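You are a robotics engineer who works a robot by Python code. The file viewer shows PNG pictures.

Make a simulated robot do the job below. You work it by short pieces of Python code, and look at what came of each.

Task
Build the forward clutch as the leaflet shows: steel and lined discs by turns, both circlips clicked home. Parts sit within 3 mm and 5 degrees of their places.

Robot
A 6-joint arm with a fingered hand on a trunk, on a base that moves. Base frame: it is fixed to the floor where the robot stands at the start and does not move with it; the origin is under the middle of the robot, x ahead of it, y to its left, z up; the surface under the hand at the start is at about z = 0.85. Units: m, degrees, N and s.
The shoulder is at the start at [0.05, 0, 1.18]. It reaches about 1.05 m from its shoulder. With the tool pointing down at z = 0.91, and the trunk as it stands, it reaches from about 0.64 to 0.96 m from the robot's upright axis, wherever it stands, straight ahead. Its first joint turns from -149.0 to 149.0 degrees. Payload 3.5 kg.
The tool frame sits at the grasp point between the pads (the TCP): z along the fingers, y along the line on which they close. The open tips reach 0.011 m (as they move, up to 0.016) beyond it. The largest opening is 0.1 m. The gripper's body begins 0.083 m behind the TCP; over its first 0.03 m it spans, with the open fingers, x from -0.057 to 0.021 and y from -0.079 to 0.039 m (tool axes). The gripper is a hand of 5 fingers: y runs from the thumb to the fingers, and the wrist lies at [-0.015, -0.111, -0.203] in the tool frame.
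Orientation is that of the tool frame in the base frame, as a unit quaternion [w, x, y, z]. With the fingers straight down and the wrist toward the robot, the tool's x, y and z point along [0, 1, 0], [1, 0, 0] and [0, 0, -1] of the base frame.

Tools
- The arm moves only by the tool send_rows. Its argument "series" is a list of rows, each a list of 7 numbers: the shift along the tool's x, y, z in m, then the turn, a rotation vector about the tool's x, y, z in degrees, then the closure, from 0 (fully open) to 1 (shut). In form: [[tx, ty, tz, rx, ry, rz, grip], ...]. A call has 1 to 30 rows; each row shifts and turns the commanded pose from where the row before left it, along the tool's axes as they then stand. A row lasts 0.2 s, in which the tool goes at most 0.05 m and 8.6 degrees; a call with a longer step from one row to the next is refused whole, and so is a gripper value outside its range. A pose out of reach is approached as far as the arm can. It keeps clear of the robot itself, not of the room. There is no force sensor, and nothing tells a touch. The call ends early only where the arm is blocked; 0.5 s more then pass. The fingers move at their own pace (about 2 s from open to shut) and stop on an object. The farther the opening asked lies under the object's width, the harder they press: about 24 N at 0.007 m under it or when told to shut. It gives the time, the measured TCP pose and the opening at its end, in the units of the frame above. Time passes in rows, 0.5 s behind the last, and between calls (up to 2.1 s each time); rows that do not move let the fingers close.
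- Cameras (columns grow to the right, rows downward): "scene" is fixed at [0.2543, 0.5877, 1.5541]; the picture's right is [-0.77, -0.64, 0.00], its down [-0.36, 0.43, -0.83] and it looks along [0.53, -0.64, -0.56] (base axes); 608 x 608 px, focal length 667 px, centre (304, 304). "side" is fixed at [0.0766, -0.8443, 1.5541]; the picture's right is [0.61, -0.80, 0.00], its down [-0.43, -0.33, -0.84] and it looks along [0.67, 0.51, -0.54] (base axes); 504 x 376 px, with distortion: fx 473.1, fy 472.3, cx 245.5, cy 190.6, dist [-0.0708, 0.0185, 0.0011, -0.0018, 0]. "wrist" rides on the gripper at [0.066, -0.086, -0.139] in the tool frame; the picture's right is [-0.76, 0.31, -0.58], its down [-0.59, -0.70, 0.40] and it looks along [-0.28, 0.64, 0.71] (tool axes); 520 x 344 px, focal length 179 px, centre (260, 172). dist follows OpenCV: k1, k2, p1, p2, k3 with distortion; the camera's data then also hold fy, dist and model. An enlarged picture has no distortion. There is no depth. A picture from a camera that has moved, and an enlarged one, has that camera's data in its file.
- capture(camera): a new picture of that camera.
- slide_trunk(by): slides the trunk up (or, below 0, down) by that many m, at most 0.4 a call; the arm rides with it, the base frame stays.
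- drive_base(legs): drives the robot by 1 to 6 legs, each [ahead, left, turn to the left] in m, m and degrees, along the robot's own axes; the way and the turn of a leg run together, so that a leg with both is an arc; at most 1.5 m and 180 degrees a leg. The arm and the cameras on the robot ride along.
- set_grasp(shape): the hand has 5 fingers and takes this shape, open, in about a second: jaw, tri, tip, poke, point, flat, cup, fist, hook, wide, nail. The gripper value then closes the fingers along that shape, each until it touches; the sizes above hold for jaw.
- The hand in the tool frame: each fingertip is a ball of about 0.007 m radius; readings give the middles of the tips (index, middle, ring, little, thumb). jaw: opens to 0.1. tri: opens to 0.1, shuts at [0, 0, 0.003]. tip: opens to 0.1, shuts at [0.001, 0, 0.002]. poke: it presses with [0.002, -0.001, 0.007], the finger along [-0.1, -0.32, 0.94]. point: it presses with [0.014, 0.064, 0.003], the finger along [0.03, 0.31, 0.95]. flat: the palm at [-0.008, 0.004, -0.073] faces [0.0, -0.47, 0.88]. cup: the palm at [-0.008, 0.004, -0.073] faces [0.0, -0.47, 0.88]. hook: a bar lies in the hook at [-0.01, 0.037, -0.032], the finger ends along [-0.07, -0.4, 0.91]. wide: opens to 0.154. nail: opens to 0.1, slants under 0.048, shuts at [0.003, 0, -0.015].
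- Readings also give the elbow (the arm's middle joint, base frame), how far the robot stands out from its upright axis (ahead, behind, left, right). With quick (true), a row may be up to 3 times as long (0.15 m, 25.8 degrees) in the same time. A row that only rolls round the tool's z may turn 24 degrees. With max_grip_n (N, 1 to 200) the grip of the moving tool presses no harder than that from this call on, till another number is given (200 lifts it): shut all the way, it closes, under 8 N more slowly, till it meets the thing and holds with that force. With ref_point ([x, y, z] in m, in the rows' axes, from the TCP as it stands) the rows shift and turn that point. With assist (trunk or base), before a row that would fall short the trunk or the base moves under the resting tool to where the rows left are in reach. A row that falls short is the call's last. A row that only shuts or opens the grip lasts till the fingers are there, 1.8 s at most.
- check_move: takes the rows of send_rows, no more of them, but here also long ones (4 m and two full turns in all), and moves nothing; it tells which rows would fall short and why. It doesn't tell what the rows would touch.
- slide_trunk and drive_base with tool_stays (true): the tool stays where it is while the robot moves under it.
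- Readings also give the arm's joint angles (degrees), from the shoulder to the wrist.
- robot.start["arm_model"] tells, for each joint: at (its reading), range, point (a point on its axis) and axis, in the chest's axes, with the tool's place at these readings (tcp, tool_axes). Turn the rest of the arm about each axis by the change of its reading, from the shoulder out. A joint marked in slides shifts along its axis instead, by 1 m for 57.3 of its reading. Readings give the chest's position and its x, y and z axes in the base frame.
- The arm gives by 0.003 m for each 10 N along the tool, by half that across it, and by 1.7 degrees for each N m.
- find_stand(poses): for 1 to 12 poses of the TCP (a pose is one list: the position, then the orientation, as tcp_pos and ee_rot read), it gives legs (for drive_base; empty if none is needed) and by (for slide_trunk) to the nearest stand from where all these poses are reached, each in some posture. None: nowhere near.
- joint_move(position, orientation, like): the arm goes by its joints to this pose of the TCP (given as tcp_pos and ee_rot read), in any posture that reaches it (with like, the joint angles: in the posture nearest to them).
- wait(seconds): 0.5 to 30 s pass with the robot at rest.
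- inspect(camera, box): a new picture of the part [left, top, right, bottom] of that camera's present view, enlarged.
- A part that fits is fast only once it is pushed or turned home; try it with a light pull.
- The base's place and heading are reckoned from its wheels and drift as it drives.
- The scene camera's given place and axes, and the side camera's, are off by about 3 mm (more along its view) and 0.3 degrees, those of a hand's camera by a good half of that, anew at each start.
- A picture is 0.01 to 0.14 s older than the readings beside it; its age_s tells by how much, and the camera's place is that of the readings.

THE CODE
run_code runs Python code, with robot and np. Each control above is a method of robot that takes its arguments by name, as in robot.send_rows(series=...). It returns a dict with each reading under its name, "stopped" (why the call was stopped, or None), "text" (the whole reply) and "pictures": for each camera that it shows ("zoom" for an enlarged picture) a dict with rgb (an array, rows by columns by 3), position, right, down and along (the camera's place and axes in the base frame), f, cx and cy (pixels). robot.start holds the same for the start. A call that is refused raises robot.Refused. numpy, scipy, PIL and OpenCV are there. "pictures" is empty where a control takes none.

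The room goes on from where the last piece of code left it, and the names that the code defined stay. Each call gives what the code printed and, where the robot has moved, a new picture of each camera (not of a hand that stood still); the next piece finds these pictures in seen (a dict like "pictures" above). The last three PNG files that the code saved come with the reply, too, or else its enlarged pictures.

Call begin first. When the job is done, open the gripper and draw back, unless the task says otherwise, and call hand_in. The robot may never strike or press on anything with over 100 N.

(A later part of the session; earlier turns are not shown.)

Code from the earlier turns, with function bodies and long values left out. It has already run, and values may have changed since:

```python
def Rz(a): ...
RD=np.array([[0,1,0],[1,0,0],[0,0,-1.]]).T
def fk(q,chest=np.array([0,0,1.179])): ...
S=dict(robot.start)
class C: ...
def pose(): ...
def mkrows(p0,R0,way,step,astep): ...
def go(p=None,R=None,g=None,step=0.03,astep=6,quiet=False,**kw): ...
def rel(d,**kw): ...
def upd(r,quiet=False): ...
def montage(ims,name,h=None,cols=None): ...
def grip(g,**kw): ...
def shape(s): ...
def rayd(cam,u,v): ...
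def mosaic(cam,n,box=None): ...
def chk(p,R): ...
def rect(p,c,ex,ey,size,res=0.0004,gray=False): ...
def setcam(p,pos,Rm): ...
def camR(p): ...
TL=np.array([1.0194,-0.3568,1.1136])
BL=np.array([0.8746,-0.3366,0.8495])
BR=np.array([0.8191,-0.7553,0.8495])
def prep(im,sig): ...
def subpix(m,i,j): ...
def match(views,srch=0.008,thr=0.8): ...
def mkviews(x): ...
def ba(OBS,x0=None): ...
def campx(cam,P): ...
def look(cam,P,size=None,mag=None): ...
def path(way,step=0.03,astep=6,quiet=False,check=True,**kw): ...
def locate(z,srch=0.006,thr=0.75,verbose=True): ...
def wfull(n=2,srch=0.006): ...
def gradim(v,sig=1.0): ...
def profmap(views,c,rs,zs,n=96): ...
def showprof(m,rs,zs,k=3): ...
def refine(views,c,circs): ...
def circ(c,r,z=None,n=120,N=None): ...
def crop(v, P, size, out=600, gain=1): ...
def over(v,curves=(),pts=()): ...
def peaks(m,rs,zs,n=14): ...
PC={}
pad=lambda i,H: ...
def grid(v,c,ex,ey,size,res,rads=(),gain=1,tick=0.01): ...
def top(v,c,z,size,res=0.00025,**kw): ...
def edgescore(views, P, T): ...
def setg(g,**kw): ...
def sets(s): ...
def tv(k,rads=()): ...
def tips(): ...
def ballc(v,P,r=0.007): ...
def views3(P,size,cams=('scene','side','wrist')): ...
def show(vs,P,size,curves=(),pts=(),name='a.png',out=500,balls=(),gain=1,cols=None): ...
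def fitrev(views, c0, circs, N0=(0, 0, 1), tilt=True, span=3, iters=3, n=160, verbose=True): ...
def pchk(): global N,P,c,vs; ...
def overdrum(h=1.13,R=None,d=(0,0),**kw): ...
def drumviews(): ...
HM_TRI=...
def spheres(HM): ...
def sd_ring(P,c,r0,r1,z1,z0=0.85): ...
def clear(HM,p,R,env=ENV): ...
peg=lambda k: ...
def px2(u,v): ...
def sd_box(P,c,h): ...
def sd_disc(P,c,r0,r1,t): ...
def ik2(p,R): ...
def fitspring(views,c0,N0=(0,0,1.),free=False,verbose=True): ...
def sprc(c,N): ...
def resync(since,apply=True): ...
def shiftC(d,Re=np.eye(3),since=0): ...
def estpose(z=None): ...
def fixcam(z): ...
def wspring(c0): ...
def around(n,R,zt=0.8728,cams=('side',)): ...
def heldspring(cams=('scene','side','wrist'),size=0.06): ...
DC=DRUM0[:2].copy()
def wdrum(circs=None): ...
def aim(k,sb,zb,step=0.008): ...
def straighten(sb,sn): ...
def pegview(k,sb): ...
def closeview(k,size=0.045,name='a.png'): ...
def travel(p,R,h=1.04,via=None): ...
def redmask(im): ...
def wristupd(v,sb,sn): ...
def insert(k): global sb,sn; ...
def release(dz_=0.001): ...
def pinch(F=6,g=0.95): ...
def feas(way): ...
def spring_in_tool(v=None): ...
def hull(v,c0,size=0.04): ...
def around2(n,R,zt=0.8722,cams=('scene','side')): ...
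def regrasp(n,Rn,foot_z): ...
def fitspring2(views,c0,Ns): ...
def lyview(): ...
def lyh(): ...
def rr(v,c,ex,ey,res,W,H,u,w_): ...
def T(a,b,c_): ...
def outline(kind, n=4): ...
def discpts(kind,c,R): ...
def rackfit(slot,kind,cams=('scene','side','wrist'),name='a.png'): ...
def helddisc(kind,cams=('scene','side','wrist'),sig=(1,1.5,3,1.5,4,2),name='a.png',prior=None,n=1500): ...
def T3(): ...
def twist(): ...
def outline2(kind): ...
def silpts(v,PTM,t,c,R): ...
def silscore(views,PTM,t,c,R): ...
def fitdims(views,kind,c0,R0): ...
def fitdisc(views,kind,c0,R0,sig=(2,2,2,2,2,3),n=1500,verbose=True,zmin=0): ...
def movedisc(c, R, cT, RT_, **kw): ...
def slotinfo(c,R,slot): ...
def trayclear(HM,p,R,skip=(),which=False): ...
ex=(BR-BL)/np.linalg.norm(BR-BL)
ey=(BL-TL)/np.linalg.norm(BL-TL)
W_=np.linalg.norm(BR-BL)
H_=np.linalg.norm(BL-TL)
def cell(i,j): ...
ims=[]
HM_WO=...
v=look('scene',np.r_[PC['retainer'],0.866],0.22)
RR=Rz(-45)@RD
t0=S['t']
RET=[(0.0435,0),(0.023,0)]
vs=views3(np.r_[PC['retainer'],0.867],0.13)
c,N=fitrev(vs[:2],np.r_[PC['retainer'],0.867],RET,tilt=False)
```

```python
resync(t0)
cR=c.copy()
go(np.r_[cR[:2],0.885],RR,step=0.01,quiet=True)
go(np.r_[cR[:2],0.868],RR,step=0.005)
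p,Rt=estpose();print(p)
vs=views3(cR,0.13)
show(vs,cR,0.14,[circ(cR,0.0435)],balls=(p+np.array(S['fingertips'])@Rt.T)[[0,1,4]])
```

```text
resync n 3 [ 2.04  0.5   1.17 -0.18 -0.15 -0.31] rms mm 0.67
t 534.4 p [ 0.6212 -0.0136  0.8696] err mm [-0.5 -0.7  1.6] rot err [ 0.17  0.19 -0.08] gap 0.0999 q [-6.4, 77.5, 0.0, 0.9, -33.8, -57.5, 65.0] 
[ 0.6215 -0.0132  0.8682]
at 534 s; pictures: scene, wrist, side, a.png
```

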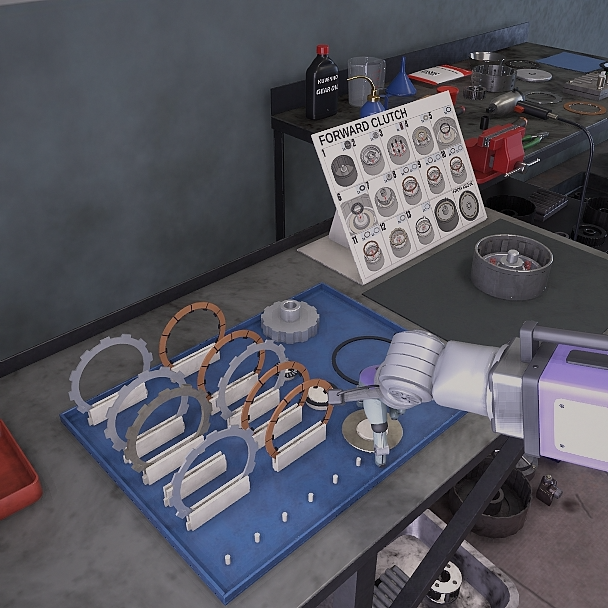

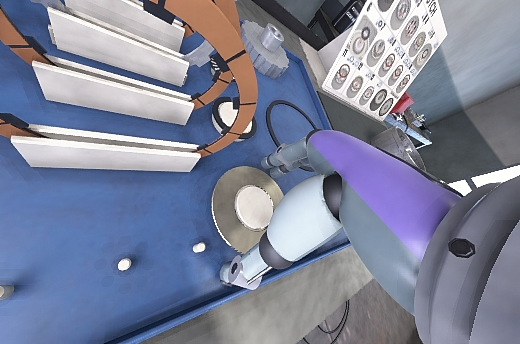

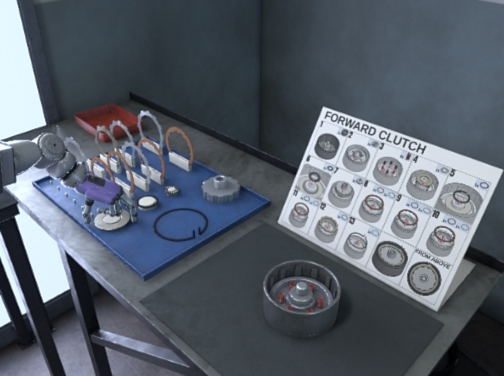

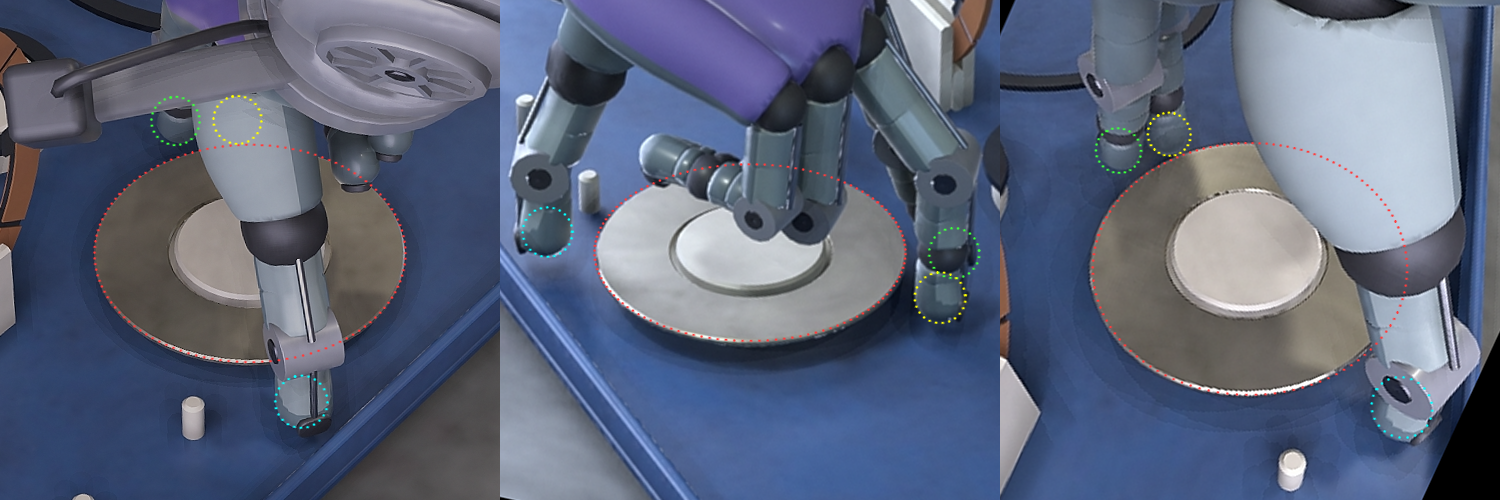

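```python
pinch(6,0.3)
print(np.array(S['fingertips'])[[0,1,4]]*1000)
rel([0,0,0.02],step=0.005)
def heldring(circs,ct=(0,0,0.001),cams=('scene','side','wrist'),size=0.12,Nt=(0,0,-1),span=3,name='a.png',gain=1):
    p,Rt=estpose();c0=p+Rt@np.array(ct)
    vs=views3(c0,size,cams)
    c,N=fitrev(vs,c0,circs,N0=Rt@np.array(Nt,float),span=span)
    ct2,Nt2=Rt.T@(c-p),Rt.T@N
    print('in tool',np.round(ct2*1000,1),np.round(Nt2,3),'tips',np.array(S['fingertips'])[[0,1,4]].ravel()*1000,'gap',S['finger_gap'])
    show(vs,c,size*1.1,[circ(c+N*z,r_,N=N) for r_,z in circs],name=name,gain=gain)
    return c,N,ct2,Nt2
c,N,ct,Nt=heldring(RET)
```

```text
pinch [0.0096 0.0474 0.003 ] [-0.0003 -0.0483  0.0025] 0.0805
[[  9.6  47.4   3. ]
 [ -8.7  47.4   3.7]
 [ -0.3 -48.3   2.5]]
t 537.7 p [ 0.6196 -0.0126  0.8868] err mm [-2.1  0.3 -1.2] rot err [ 0.17  0.19 -0.08] gap 0.0691 q [-6.5, 79.7, 0.0, 0.7, -33.0, -59.4, 63.6] 
fit c [ 0.6195 -0.0082  0.8888] N [-0.042   0.0099  0.9991] tilt deg 2.47 score [0.12  0.118 0.115 0.115 0.115]
in tool [ 2.5 -4.3 -1.1] [-0.023 -0.04  -0.999] tips [  8.8  41.8   3.5  -8.4  42.4   4.1   0.1 -43.4   3.3] gap 0.0691
at 538 s; pictures: scene, wrist, side, a.png
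```

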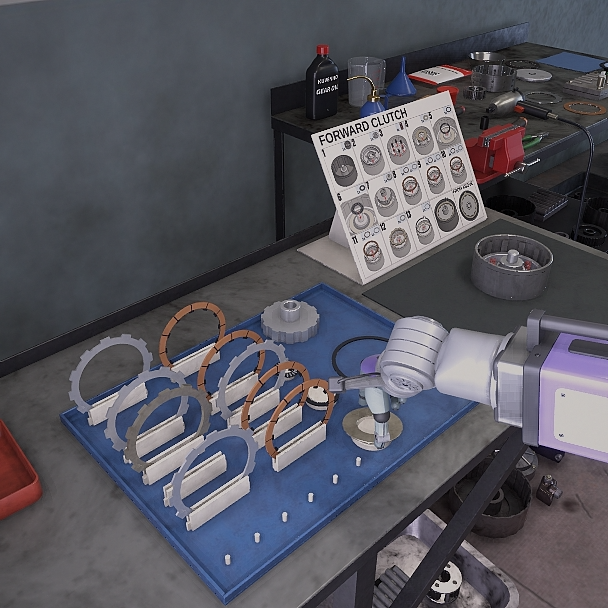

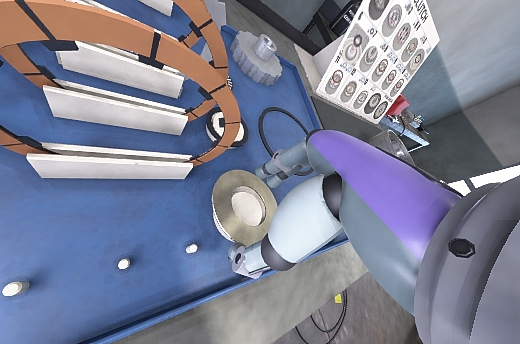

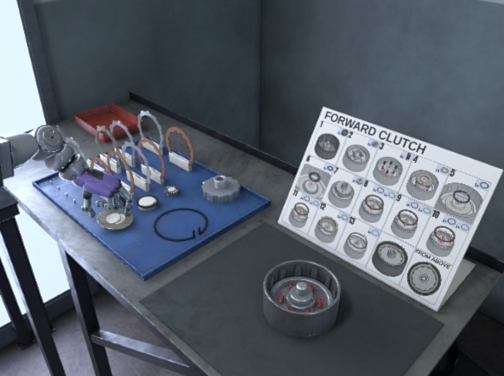

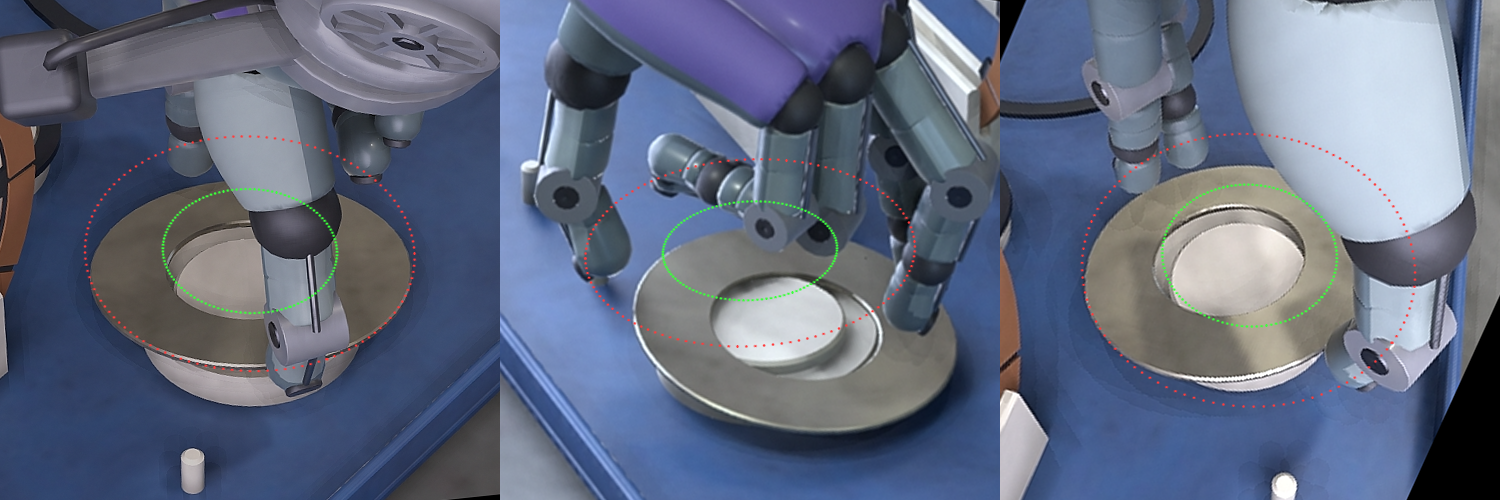

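```python
setg(0.0)
rel([0,0,0.03],step=0.01)
vs=views3(cR,0.13)
c,N=fitrev(vs[:2],cR+[0,0,0.002],RET,N0=[0.1,-0.1,1],span=8)
show(vs,cR,0.14,[circ(c,0.0435,N=N),circ(c,0.023,N=N)])
```

```text
t 539.8 p [ 0.6201 -0.0115  0.9194] err mm [-1.6  1.4  1.4] rot err [ 0.17  0.19 -0.08] gap 0.1 q [-6.4, 83.3, 0.0, 0.4, -31.9, -62.4, 61.4] 
fit c [ 0.6264 -0.0198  0.8687] N [ 0.0851 -0.1143  0.9898] tilt deg 8.19 score [0.254 0.252 0.25  0.248 0.247]
at 540 s; pictures: scene, wrist, side, a.png
```

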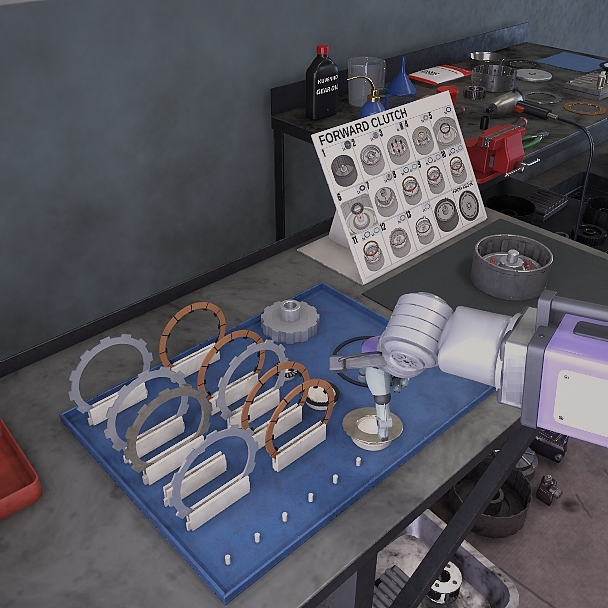

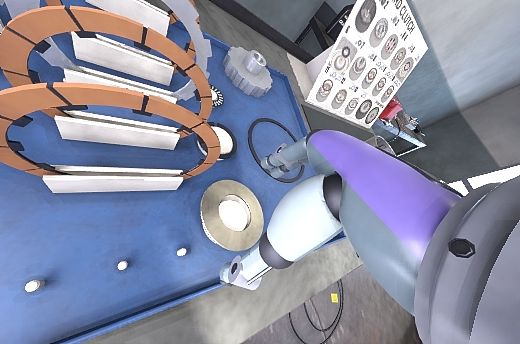

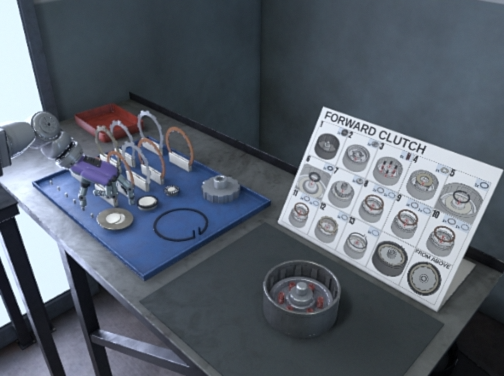

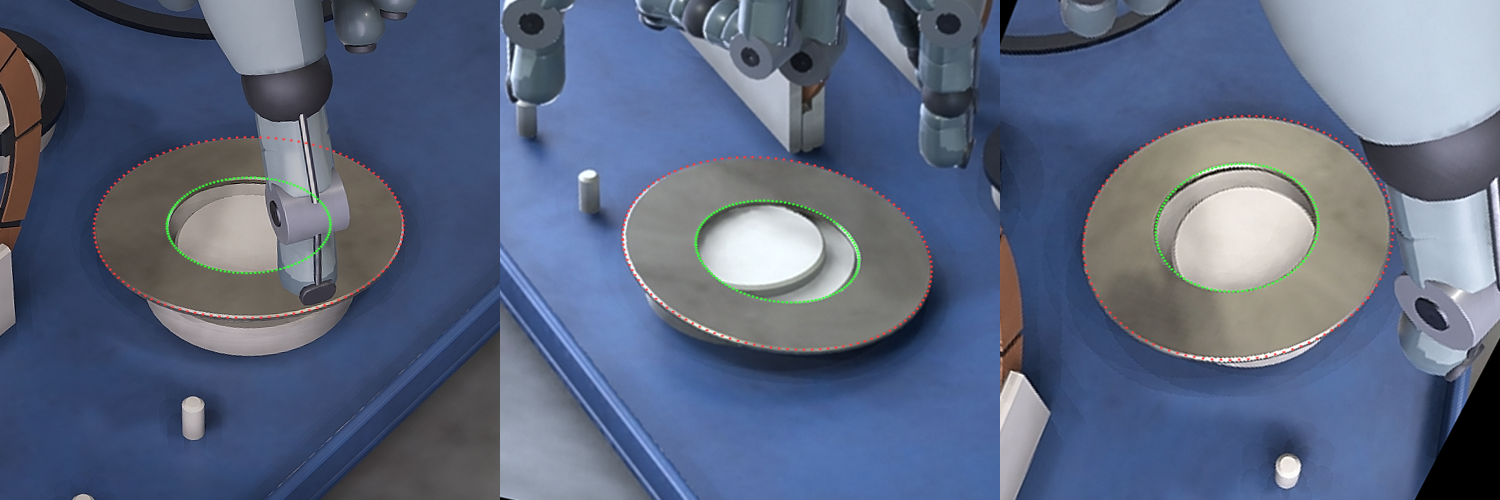

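```python
RR=Rz(-52)@RD;u=RR[:,1]
go(np.r_[cR[:2],0.89]+u*0.009,RR,step=0.01,quiet=True)
go(np.r_[cR[:2],0.8675]+u*0.009,RR,step=0.005)
print(estpose()[0])
go(np.r_[cR[:2],0.8675]-u*0.001,RR,step=0.002)
p,Rt=estpose();print(p)
vs=views3(cR,0.13)
show(vs,cR,0.14,[circ(cR,0.0435)],balls=(p+np.array(S['fingertips'])@Rt.T)[[0,1,4]])
```

```text
t 542.5 p [ 0.6256 -0.0196  0.8687] err mm [-1.7  0.3  1.2] rot err [0.18 0.18 0.28] gap 0.1 q [-6.6, 77.8, 0.0, 1.7, -35.5, -61.6, 71.1] 
[ 0.6267 -0.0199  0.8681]
t 543.8 p [ 0.6202 -0.0108  0.8683] err mm [-0.9  1.3  0.8] rot err [0.07 0.15 0.28] gap 0.1 q [-7.6, 77.7, 0.0, 1.4, -35.7, -62.1, 72.1] 
[ 0.6203 -0.0117  0.8683]
at 544 s; pictures: scene, wrist, side, a.png
```

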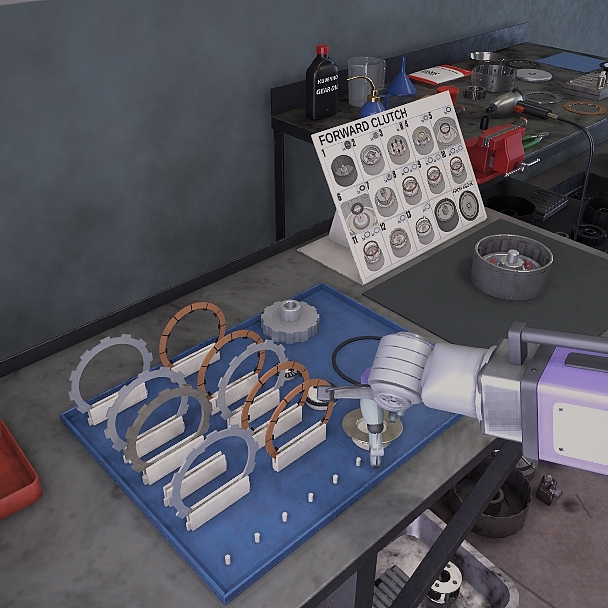

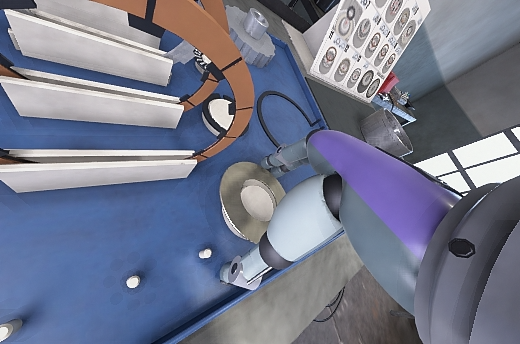

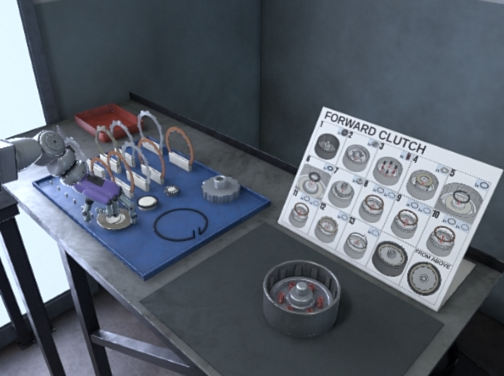

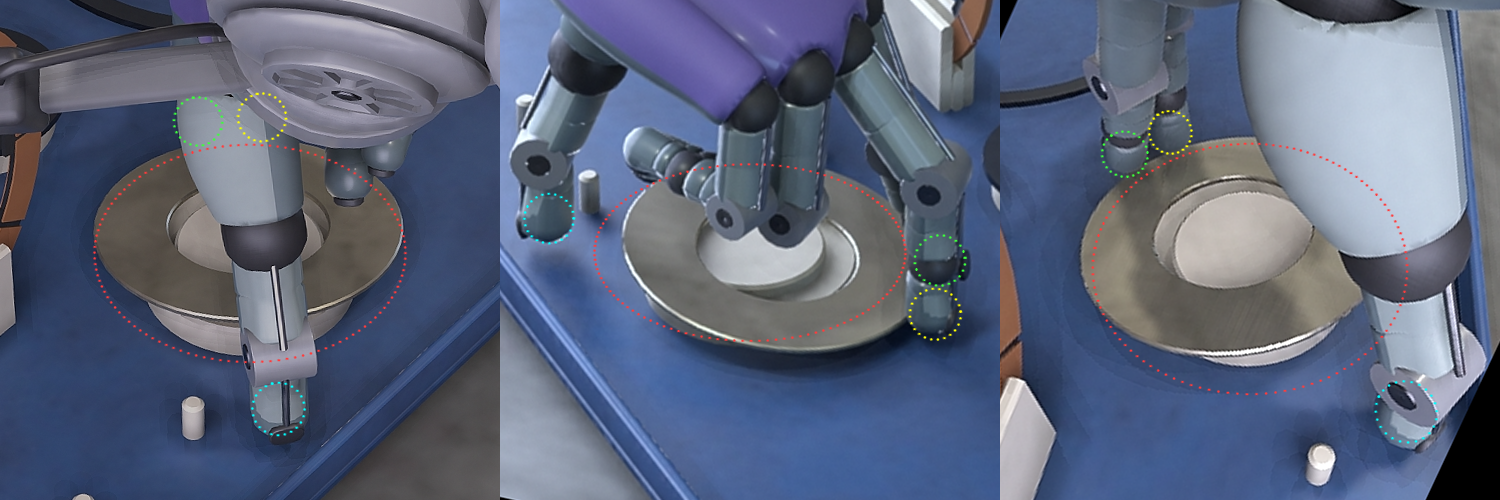

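```python
c,N=fitrev(vs,np.array([0.6264,-0.0198,0.8687]),RET,N0=[0.085,-0.114,1],span=4)
T_=(p+np.array(S['fingertips'])@Rt.T)[[0,1,4]];print(np.array(S['fingertips'])[[0,1,4]]*1000)
for t_ in T_:
    d=t_-c;h=d@N;print(np.round(t_,4),'r',np.linalg.norm(d-h*N)*1000,'h',h*1000)
vs=views3(T_[1],0.06,('side','wrist'))
show(vs,T_[1],0.06,[circ(c,0.0435,N=N,n=300)],balls=T_,out=650)
```

```text
fit c [ 0.6264 -0.0195  0.8685] N [ 0.0838 -0.1109  0.9903] tilt deg 7.99 score [0.224 0.223 0.223 0.222 0.221]
[[  9.4  54.5  -0.6]
 [ -9.8  58.9   3.8]
 [ -0.4 -58.    3.3]]
[ 0.6614 -0.0487  0.8688] r 45.09648126312553 h 6.486974314749832
[ 0.6491 -0.064   0.8645] r 50.01169202658755 h 2.817372019087964
[0.5841 0.0336 0.8651] r 66.80734081325768 h -12.794484595691403
at 544 s; pictures: a.png
```

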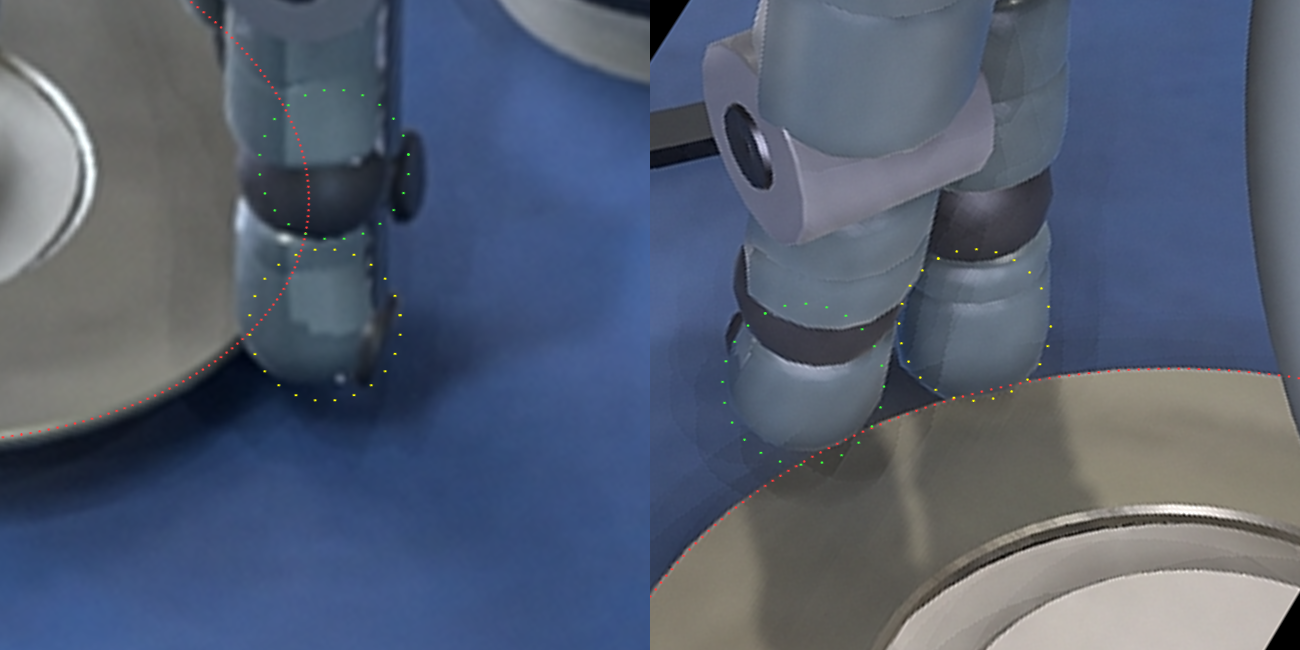

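```python
go(np.r_[cR[:2],0.8658]+u*0.003,RR,step=0.002)
setg(0.10,max_grip_n=6)
go(np.r_[cR[:2],0.8658]-u*0.002,RR,step=0.0015)
def ringstate(c0,circs,N0=(0,0,1),size=0.13,span=5,R_out=None,cams=('scene','side','wrist'),gain=1):
    p,Rt=estpose();vs=views3(c0,size,cams)
    c,N=fitrev(vs,np.array(c0),circs,N0=N0,span=span)
    T_=(p+np.array(S['fingertips'])@Rt.T)[[0,1,4]]
    print('tool',np.round(p,4),'tips (r,h):',[(round(float(np.linalg.norm((t_-c)-((t_-c)@N)*N)*1000),1),round(float((t_-c)@N*1000),1)) for t_ in T_],'gap',S['finger_gap'],'in tool',np.round(Rt.T@(c-p)*1000,1))
    show(vs,c,size*1.08,[circ(c+N*z,r_,N=N) for r_,z in circs],balls=T_,gain=gain)
    return c,N
c,N=ringstate(cR+u*0.002,RET,N0=[0.04,-0.05,1],span=6)
```

```text
t 544.8 p [ 0.6226 -0.0152  0.8659] err mm [-1.   0.   0.1] rot err [0.18 0.18 0.28] gap 0.0996 q [-7.2, 77.5, 0.0, 1.6, -35.7, -61.7, 71.8] 
t 547.6 p [ 0.6197 -0.0114  0.8659] err mm [-0.8 -0.1  0.1] rot err [0.07 0.15 0.28] gap 0.0895 q [-7.7, 77.5, 0.0, 1.5, -35.9, -61.9, 72.3] 
fit c [ 0.6264 -0.019   0.8672] N [ 0.0846 -0.0782  0.9933] tilt deg 6.62 score [0.138 0.138 0.137 0.137 0.137]
tool [ 0.6204 -0.0119  0.866 ] tips (r,h): [(42.7, 1.8), (44.4, -0.2), (61.6, -11.1)] gap 0.0895 in tool [ 0.3  9.2 -1.2]
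at 548 s; pictures: scene, wrist, side, a.png
```

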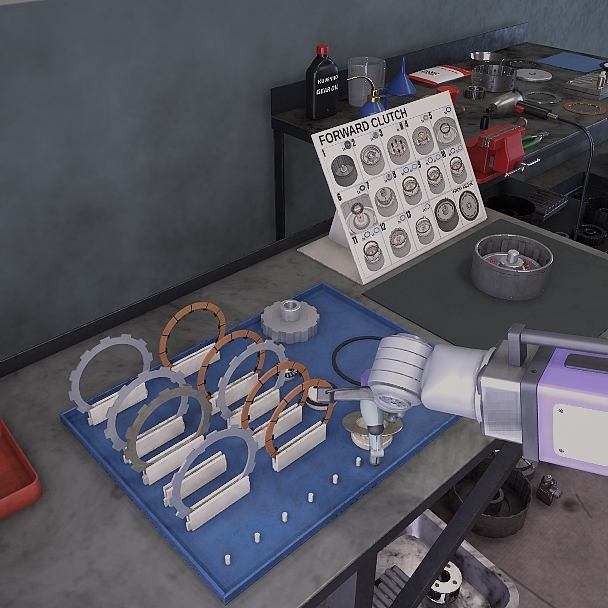

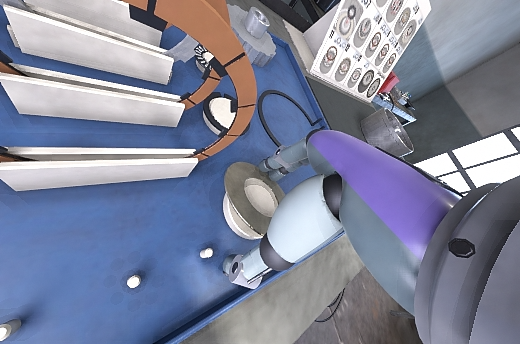

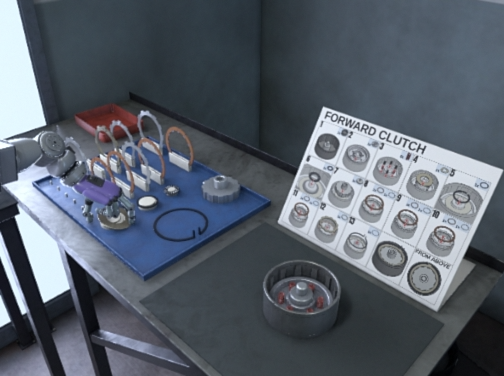

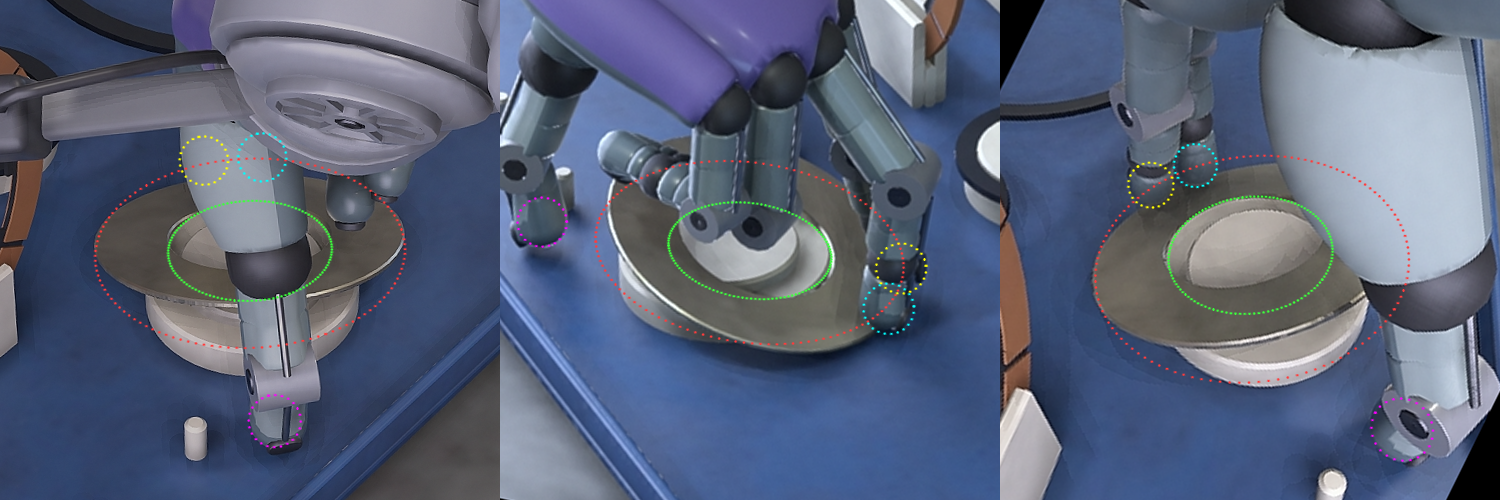

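```python
go(np.r_[cR[:2],0.8658]+u*0.008,RR,step=0.002,quiet=True)
setg(0.0)
go(np.r_[cR[:2],0.8658]+u*0.012,RR,step=0.002,quiet=True)
c,N=ringstate([0.6264,-0.0195,0.8685],RET,N0=[0.084,-0.11,1],span=6)
```

```text
fit c [ 0.6296 -0.0229  0.8674] N [ 0.1457 -0.1947  0.97  ] tilt deg 14.07 score [0.216 0.216 0.215 0.215 0.215]
tool [ 0.6284 -0.0225  0.866 ] tips (r,h): [(53.2, 11.5), (57.2, 8.0), (56.4, -18.1)] gap 0.0993 in tool [ 0.7  1.1 -1.4]
at 550 s; pictures: scene, wrist, side, a.png
```

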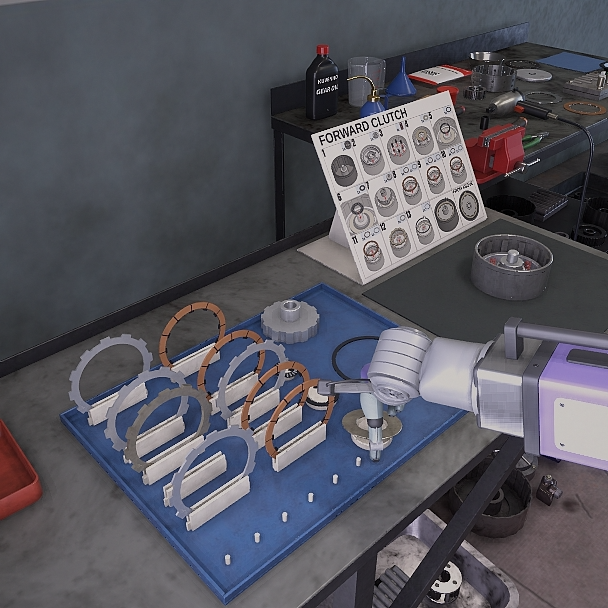

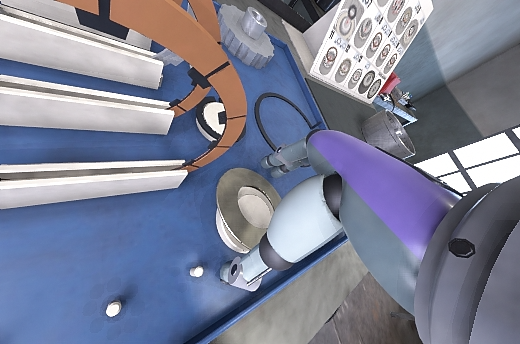

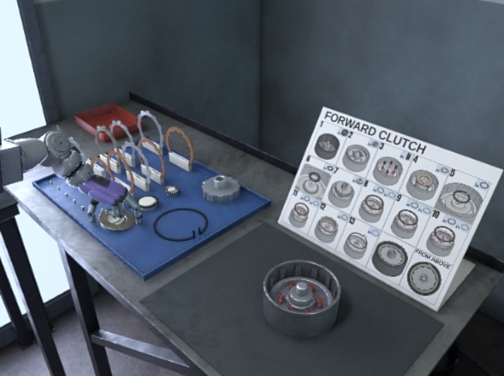

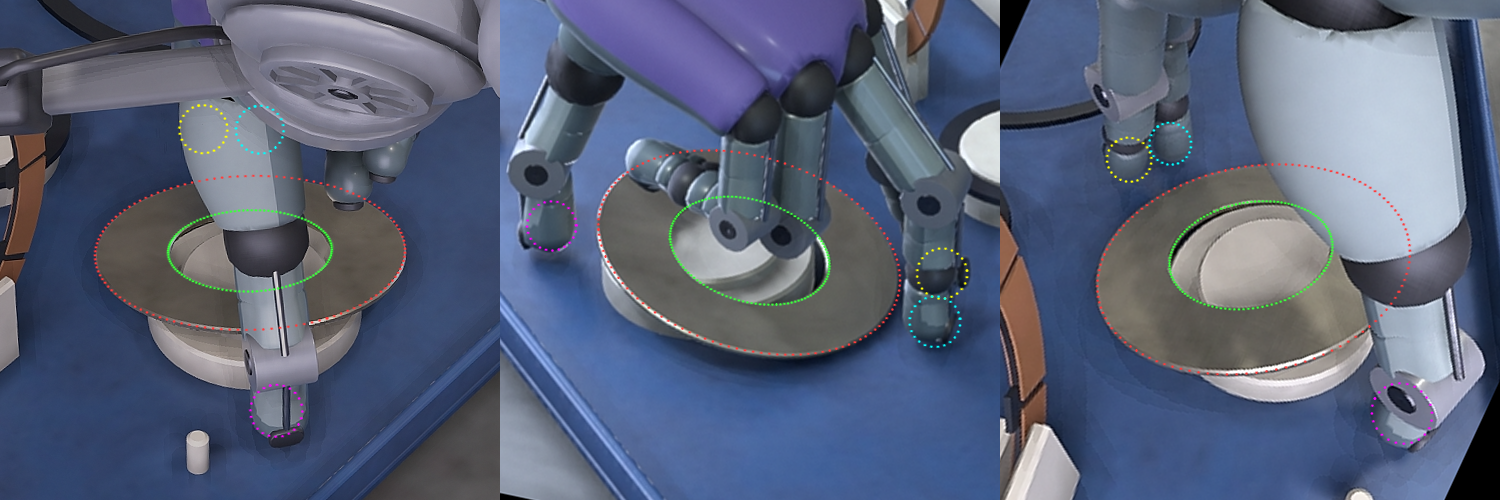

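```python
rel([0,0,0.03],step=0.01,quiet=True)
RR=Rz(-52)@RD;u=RR[:,1]
def thumbat(P): return np.array(P)-C.R@np.array([0,-0.058,0.003])
go(thumbat(np.r_[cR[:2],0.893]+u*0.004),step=0.015,quiet=True)
go(thumbat(np.r_[cR[:2],0.8765]+u*0.004),step=0.004)
go(thumbat(np.r_[cR[:2],0.8765]-u*0.007),step=0.002)
c,N=ringstate(cR+u*0.006+[0,0,0.002],RET,N0=[0.07,-0.09,1],span=8)
```

```text
t 553.7 p [ 0.6579 -0.062   0.8782] err mm [-2.  -0.3 -1.3] rot err [0.18 0.18 0.28] gap 0.0993 q [-1.7, 79.7, 0.0, 3.3, -33.6, -60.4, 65.3] 
t 555.3 p [ 0.6518 -0.0524  0.8799] err mm [-1.3  0.6  0.4] rot err [0.18 0.18 0.28] gap 0.0999 q [-2.7, 79.5, 0.0, 2.9, -33.9, -60.8, 66.3] 
fit c [ 0.6269 -0.0192  0.8685] N [ 0.0782 -0.1059  0.9913] tilt deg 7.57 score [0.253 0.253 0.253 0.251 0.251]
tool [ 0.6525 -0.0532  0.8798] tips (r,h): [(96.8, 24.4), (99.1, 19.8), (16.5, 6.7)] gap 0.0999 in tool [  1.  -42.5  11.4]
at 555 s; pictures: scene, wrist, side, a.png
```

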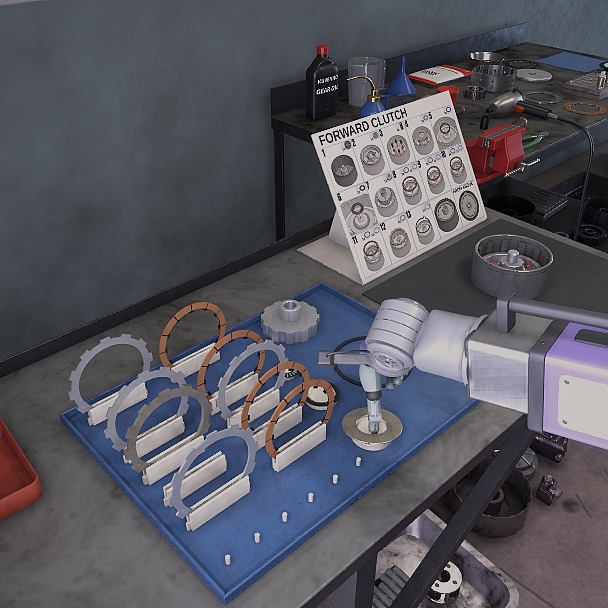

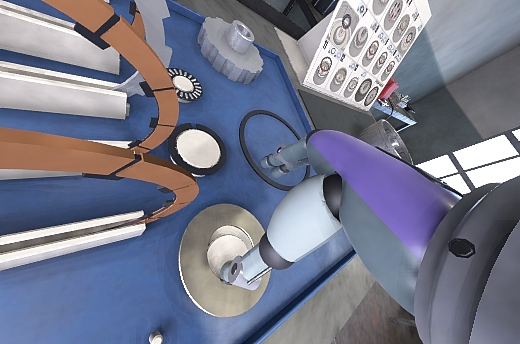

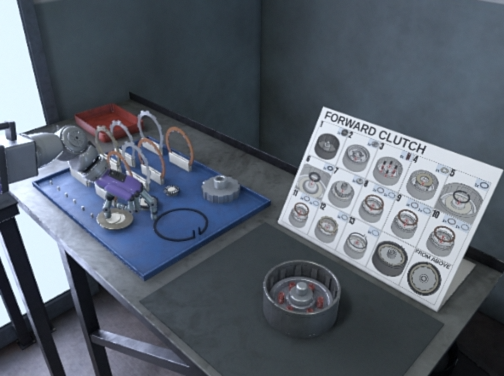

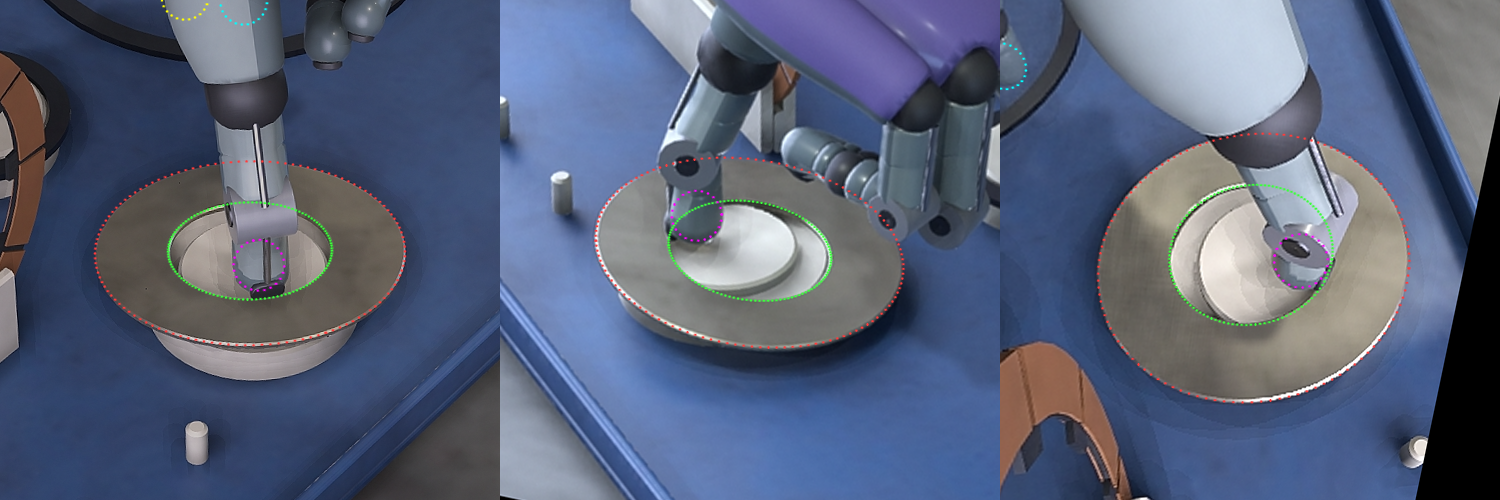

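```python
go(thumbat(np.r_[cR[:2],0.8760]-u*0.0145),step=0.0015)
c,N=ringstate(cR+u*0.001,RET,N0=[0.02,-0.03,1],span=6)
```

```text
t 557.0 p [ 0.6475 -0.0469  0.8782] err mm [-1.   0.2 -0.8] rot err [0.18 0.18 0.28] gap 0.0999 q [-3.3, 79.4, 0.0, 2.7, -34.1, -61.0, 67.0] 
fit c [ 0.6228 -0.0135  0.8666] N [-0.0031 -0.0004  1.    ] tilt deg 0.18 score [0.251 0.251 0.251 0.251 0.251]
tool [ 0.648  -0.0473  0.8789] tips (r,h): [(98.8, 12.4), (100.5, 7.5), (17.0, 9.8)] gap 0.0999 in tool [  1.2 -42.1  12.4]
at 557 s; pictures: scene, wrist, side, a.png
```

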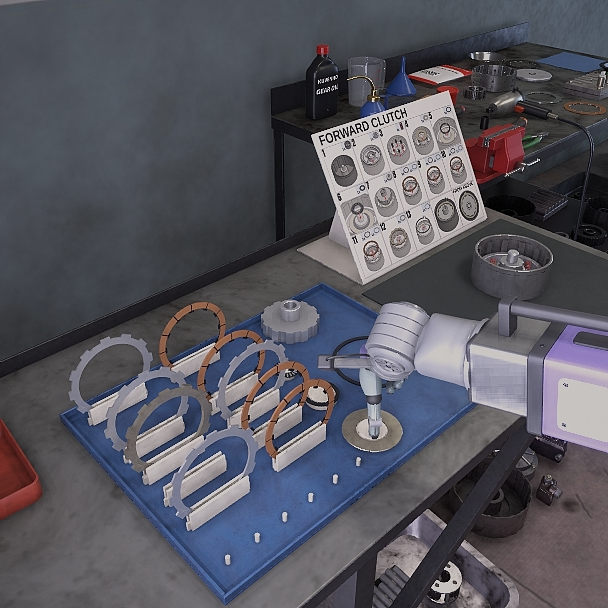

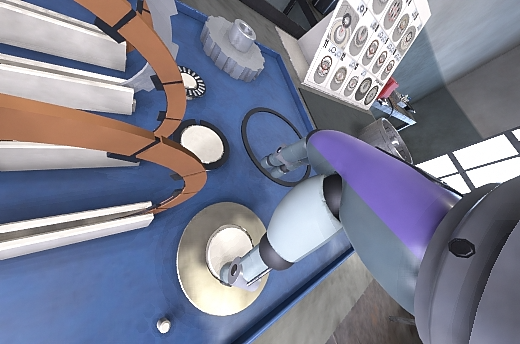

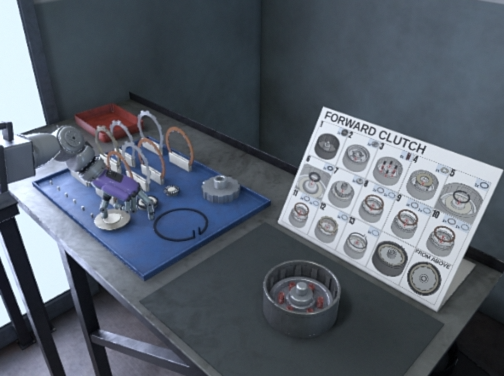

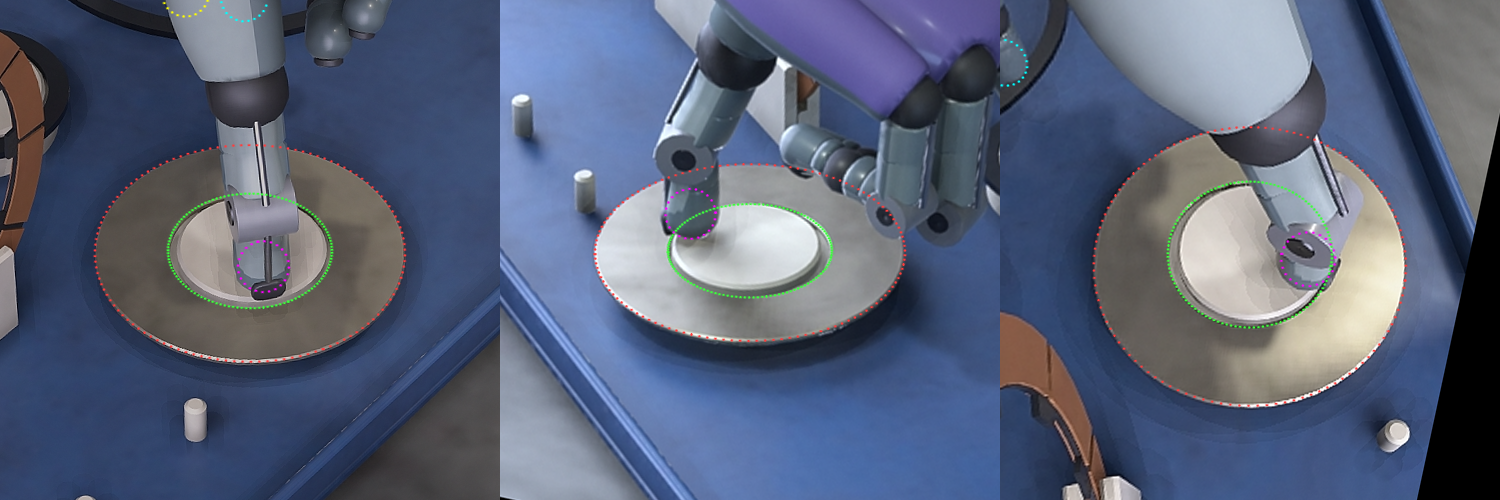

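```python
cR2=c.copy()
rel([0,0,0.015],step=0.008,quiet=True)
RR=Rz(-45)@RD;u=RR[:,1]
go(np.r_[cR2[:2],0.89],RR,step=0.015,quiet=True)
go(np.r_[cR2[:2],0.8653],RR,step=0.005)
print(estpose()[0])
setg(0.19,max_grip_n=8)
c,N=ringstate(cR2,RET,span=4)
print(np.array(S['fingertips'])[[0,1,4]]*1000)
```

```text
t 560.4 p [ 0.6221 -0.0139  0.8654] err mm [-0.7 -0.4  0.1] rot err [ 0.09 -0.21 -0.18] gap 0.0999 q [-6.3, 77.1, 0.0, 1.0, -34.0, -56.9, 65.3] 
[ 0.6224 -0.0138  0.8653]
fit c [ 0.6228 -0.0134  0.8663] N [-0.001   0.0053  1.    ] tilt deg 0.31 score [0.215 0.215 0.215 0.215 0.215]
tool [ 0.6224 -0.0138  0.8652] tips (r,h): [(51.7, -2.7), (49.9, -4.8), (47.9, -3.7)] gap 0.0857 in tool [ 0.5 -0.1 -1.1]
[[  8.3  51.1   1.5]
 [ -8.7  49.    3.5]
 [  0.6 -47.9   2.8]]
at 562 s; pictures: scene, wrist, side, a.png
```

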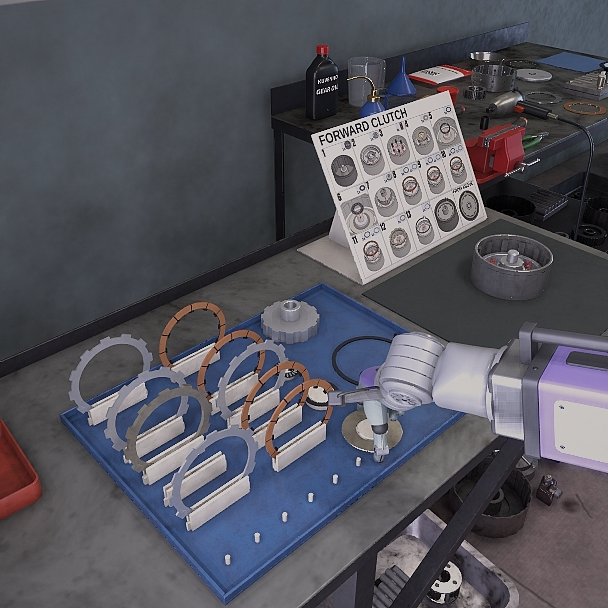

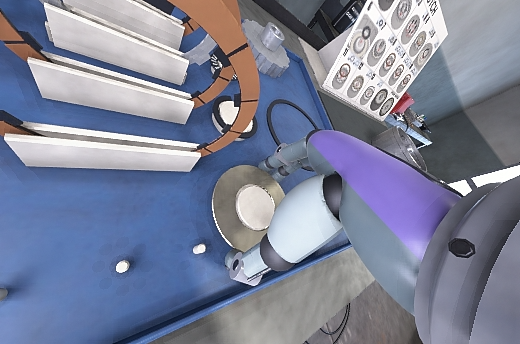

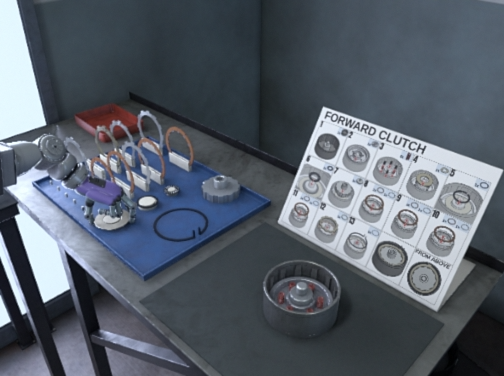

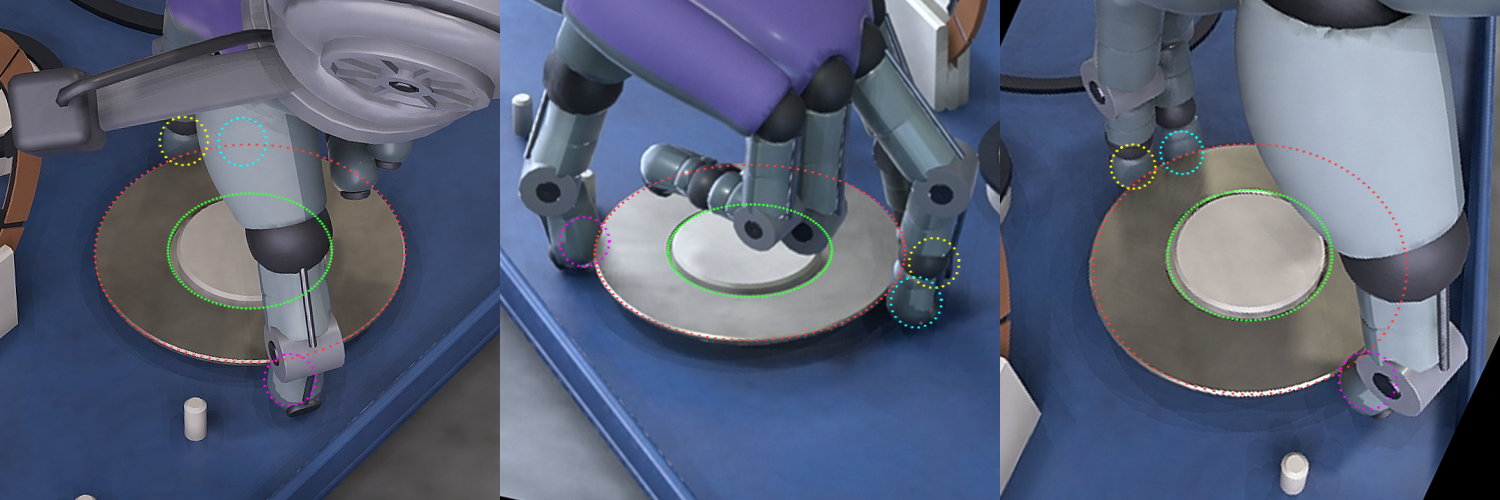

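```python
print(setg(0.19)[[0,1,4]].ravel()*1000,S['finger_gap'])
rel([0,0,0.007],step=0.002)
c,N=ringstate(cR2+[0,0,0.007],RET,span=5)
print(np.array(S['fingertips'])[[0,1,4]].ravel()*1000)
```

```text
[  8.1  48.4   2.   -9.1  43.9   3.9   0.6 -39.7   3. ] 0.0791
t 563.7 p [ 0.6215 -0.0128  0.8727] err mm [-1.3  0.7  0.4] rot err [ 0.04 -0.11 -0.08] gap 0.0788 q [-6.4, 77.9, 0.0, 0.9, -33.8, -57.6, 64.9] 
fit c [ 0.6223 -0.017   0.8659] N [0.0475 0.0186 0.9987] tilt deg 2.92 score [0.14  0.139 0.136 0.135 0.134]
tool [ 0.6223 -0.0131  0.8725] tips (r,h): [(48.5, 6.1), (41.6, 3.2), (46.4, 3.0)] gap 0.0788 in tool [-2.8  2.8  6.6]
[  8.6  50.1   2.   -9.1  43.9   3.9   0.4 -43.5   2.8]
at 564 s; pictures: scene, wrist, side, a.png
```

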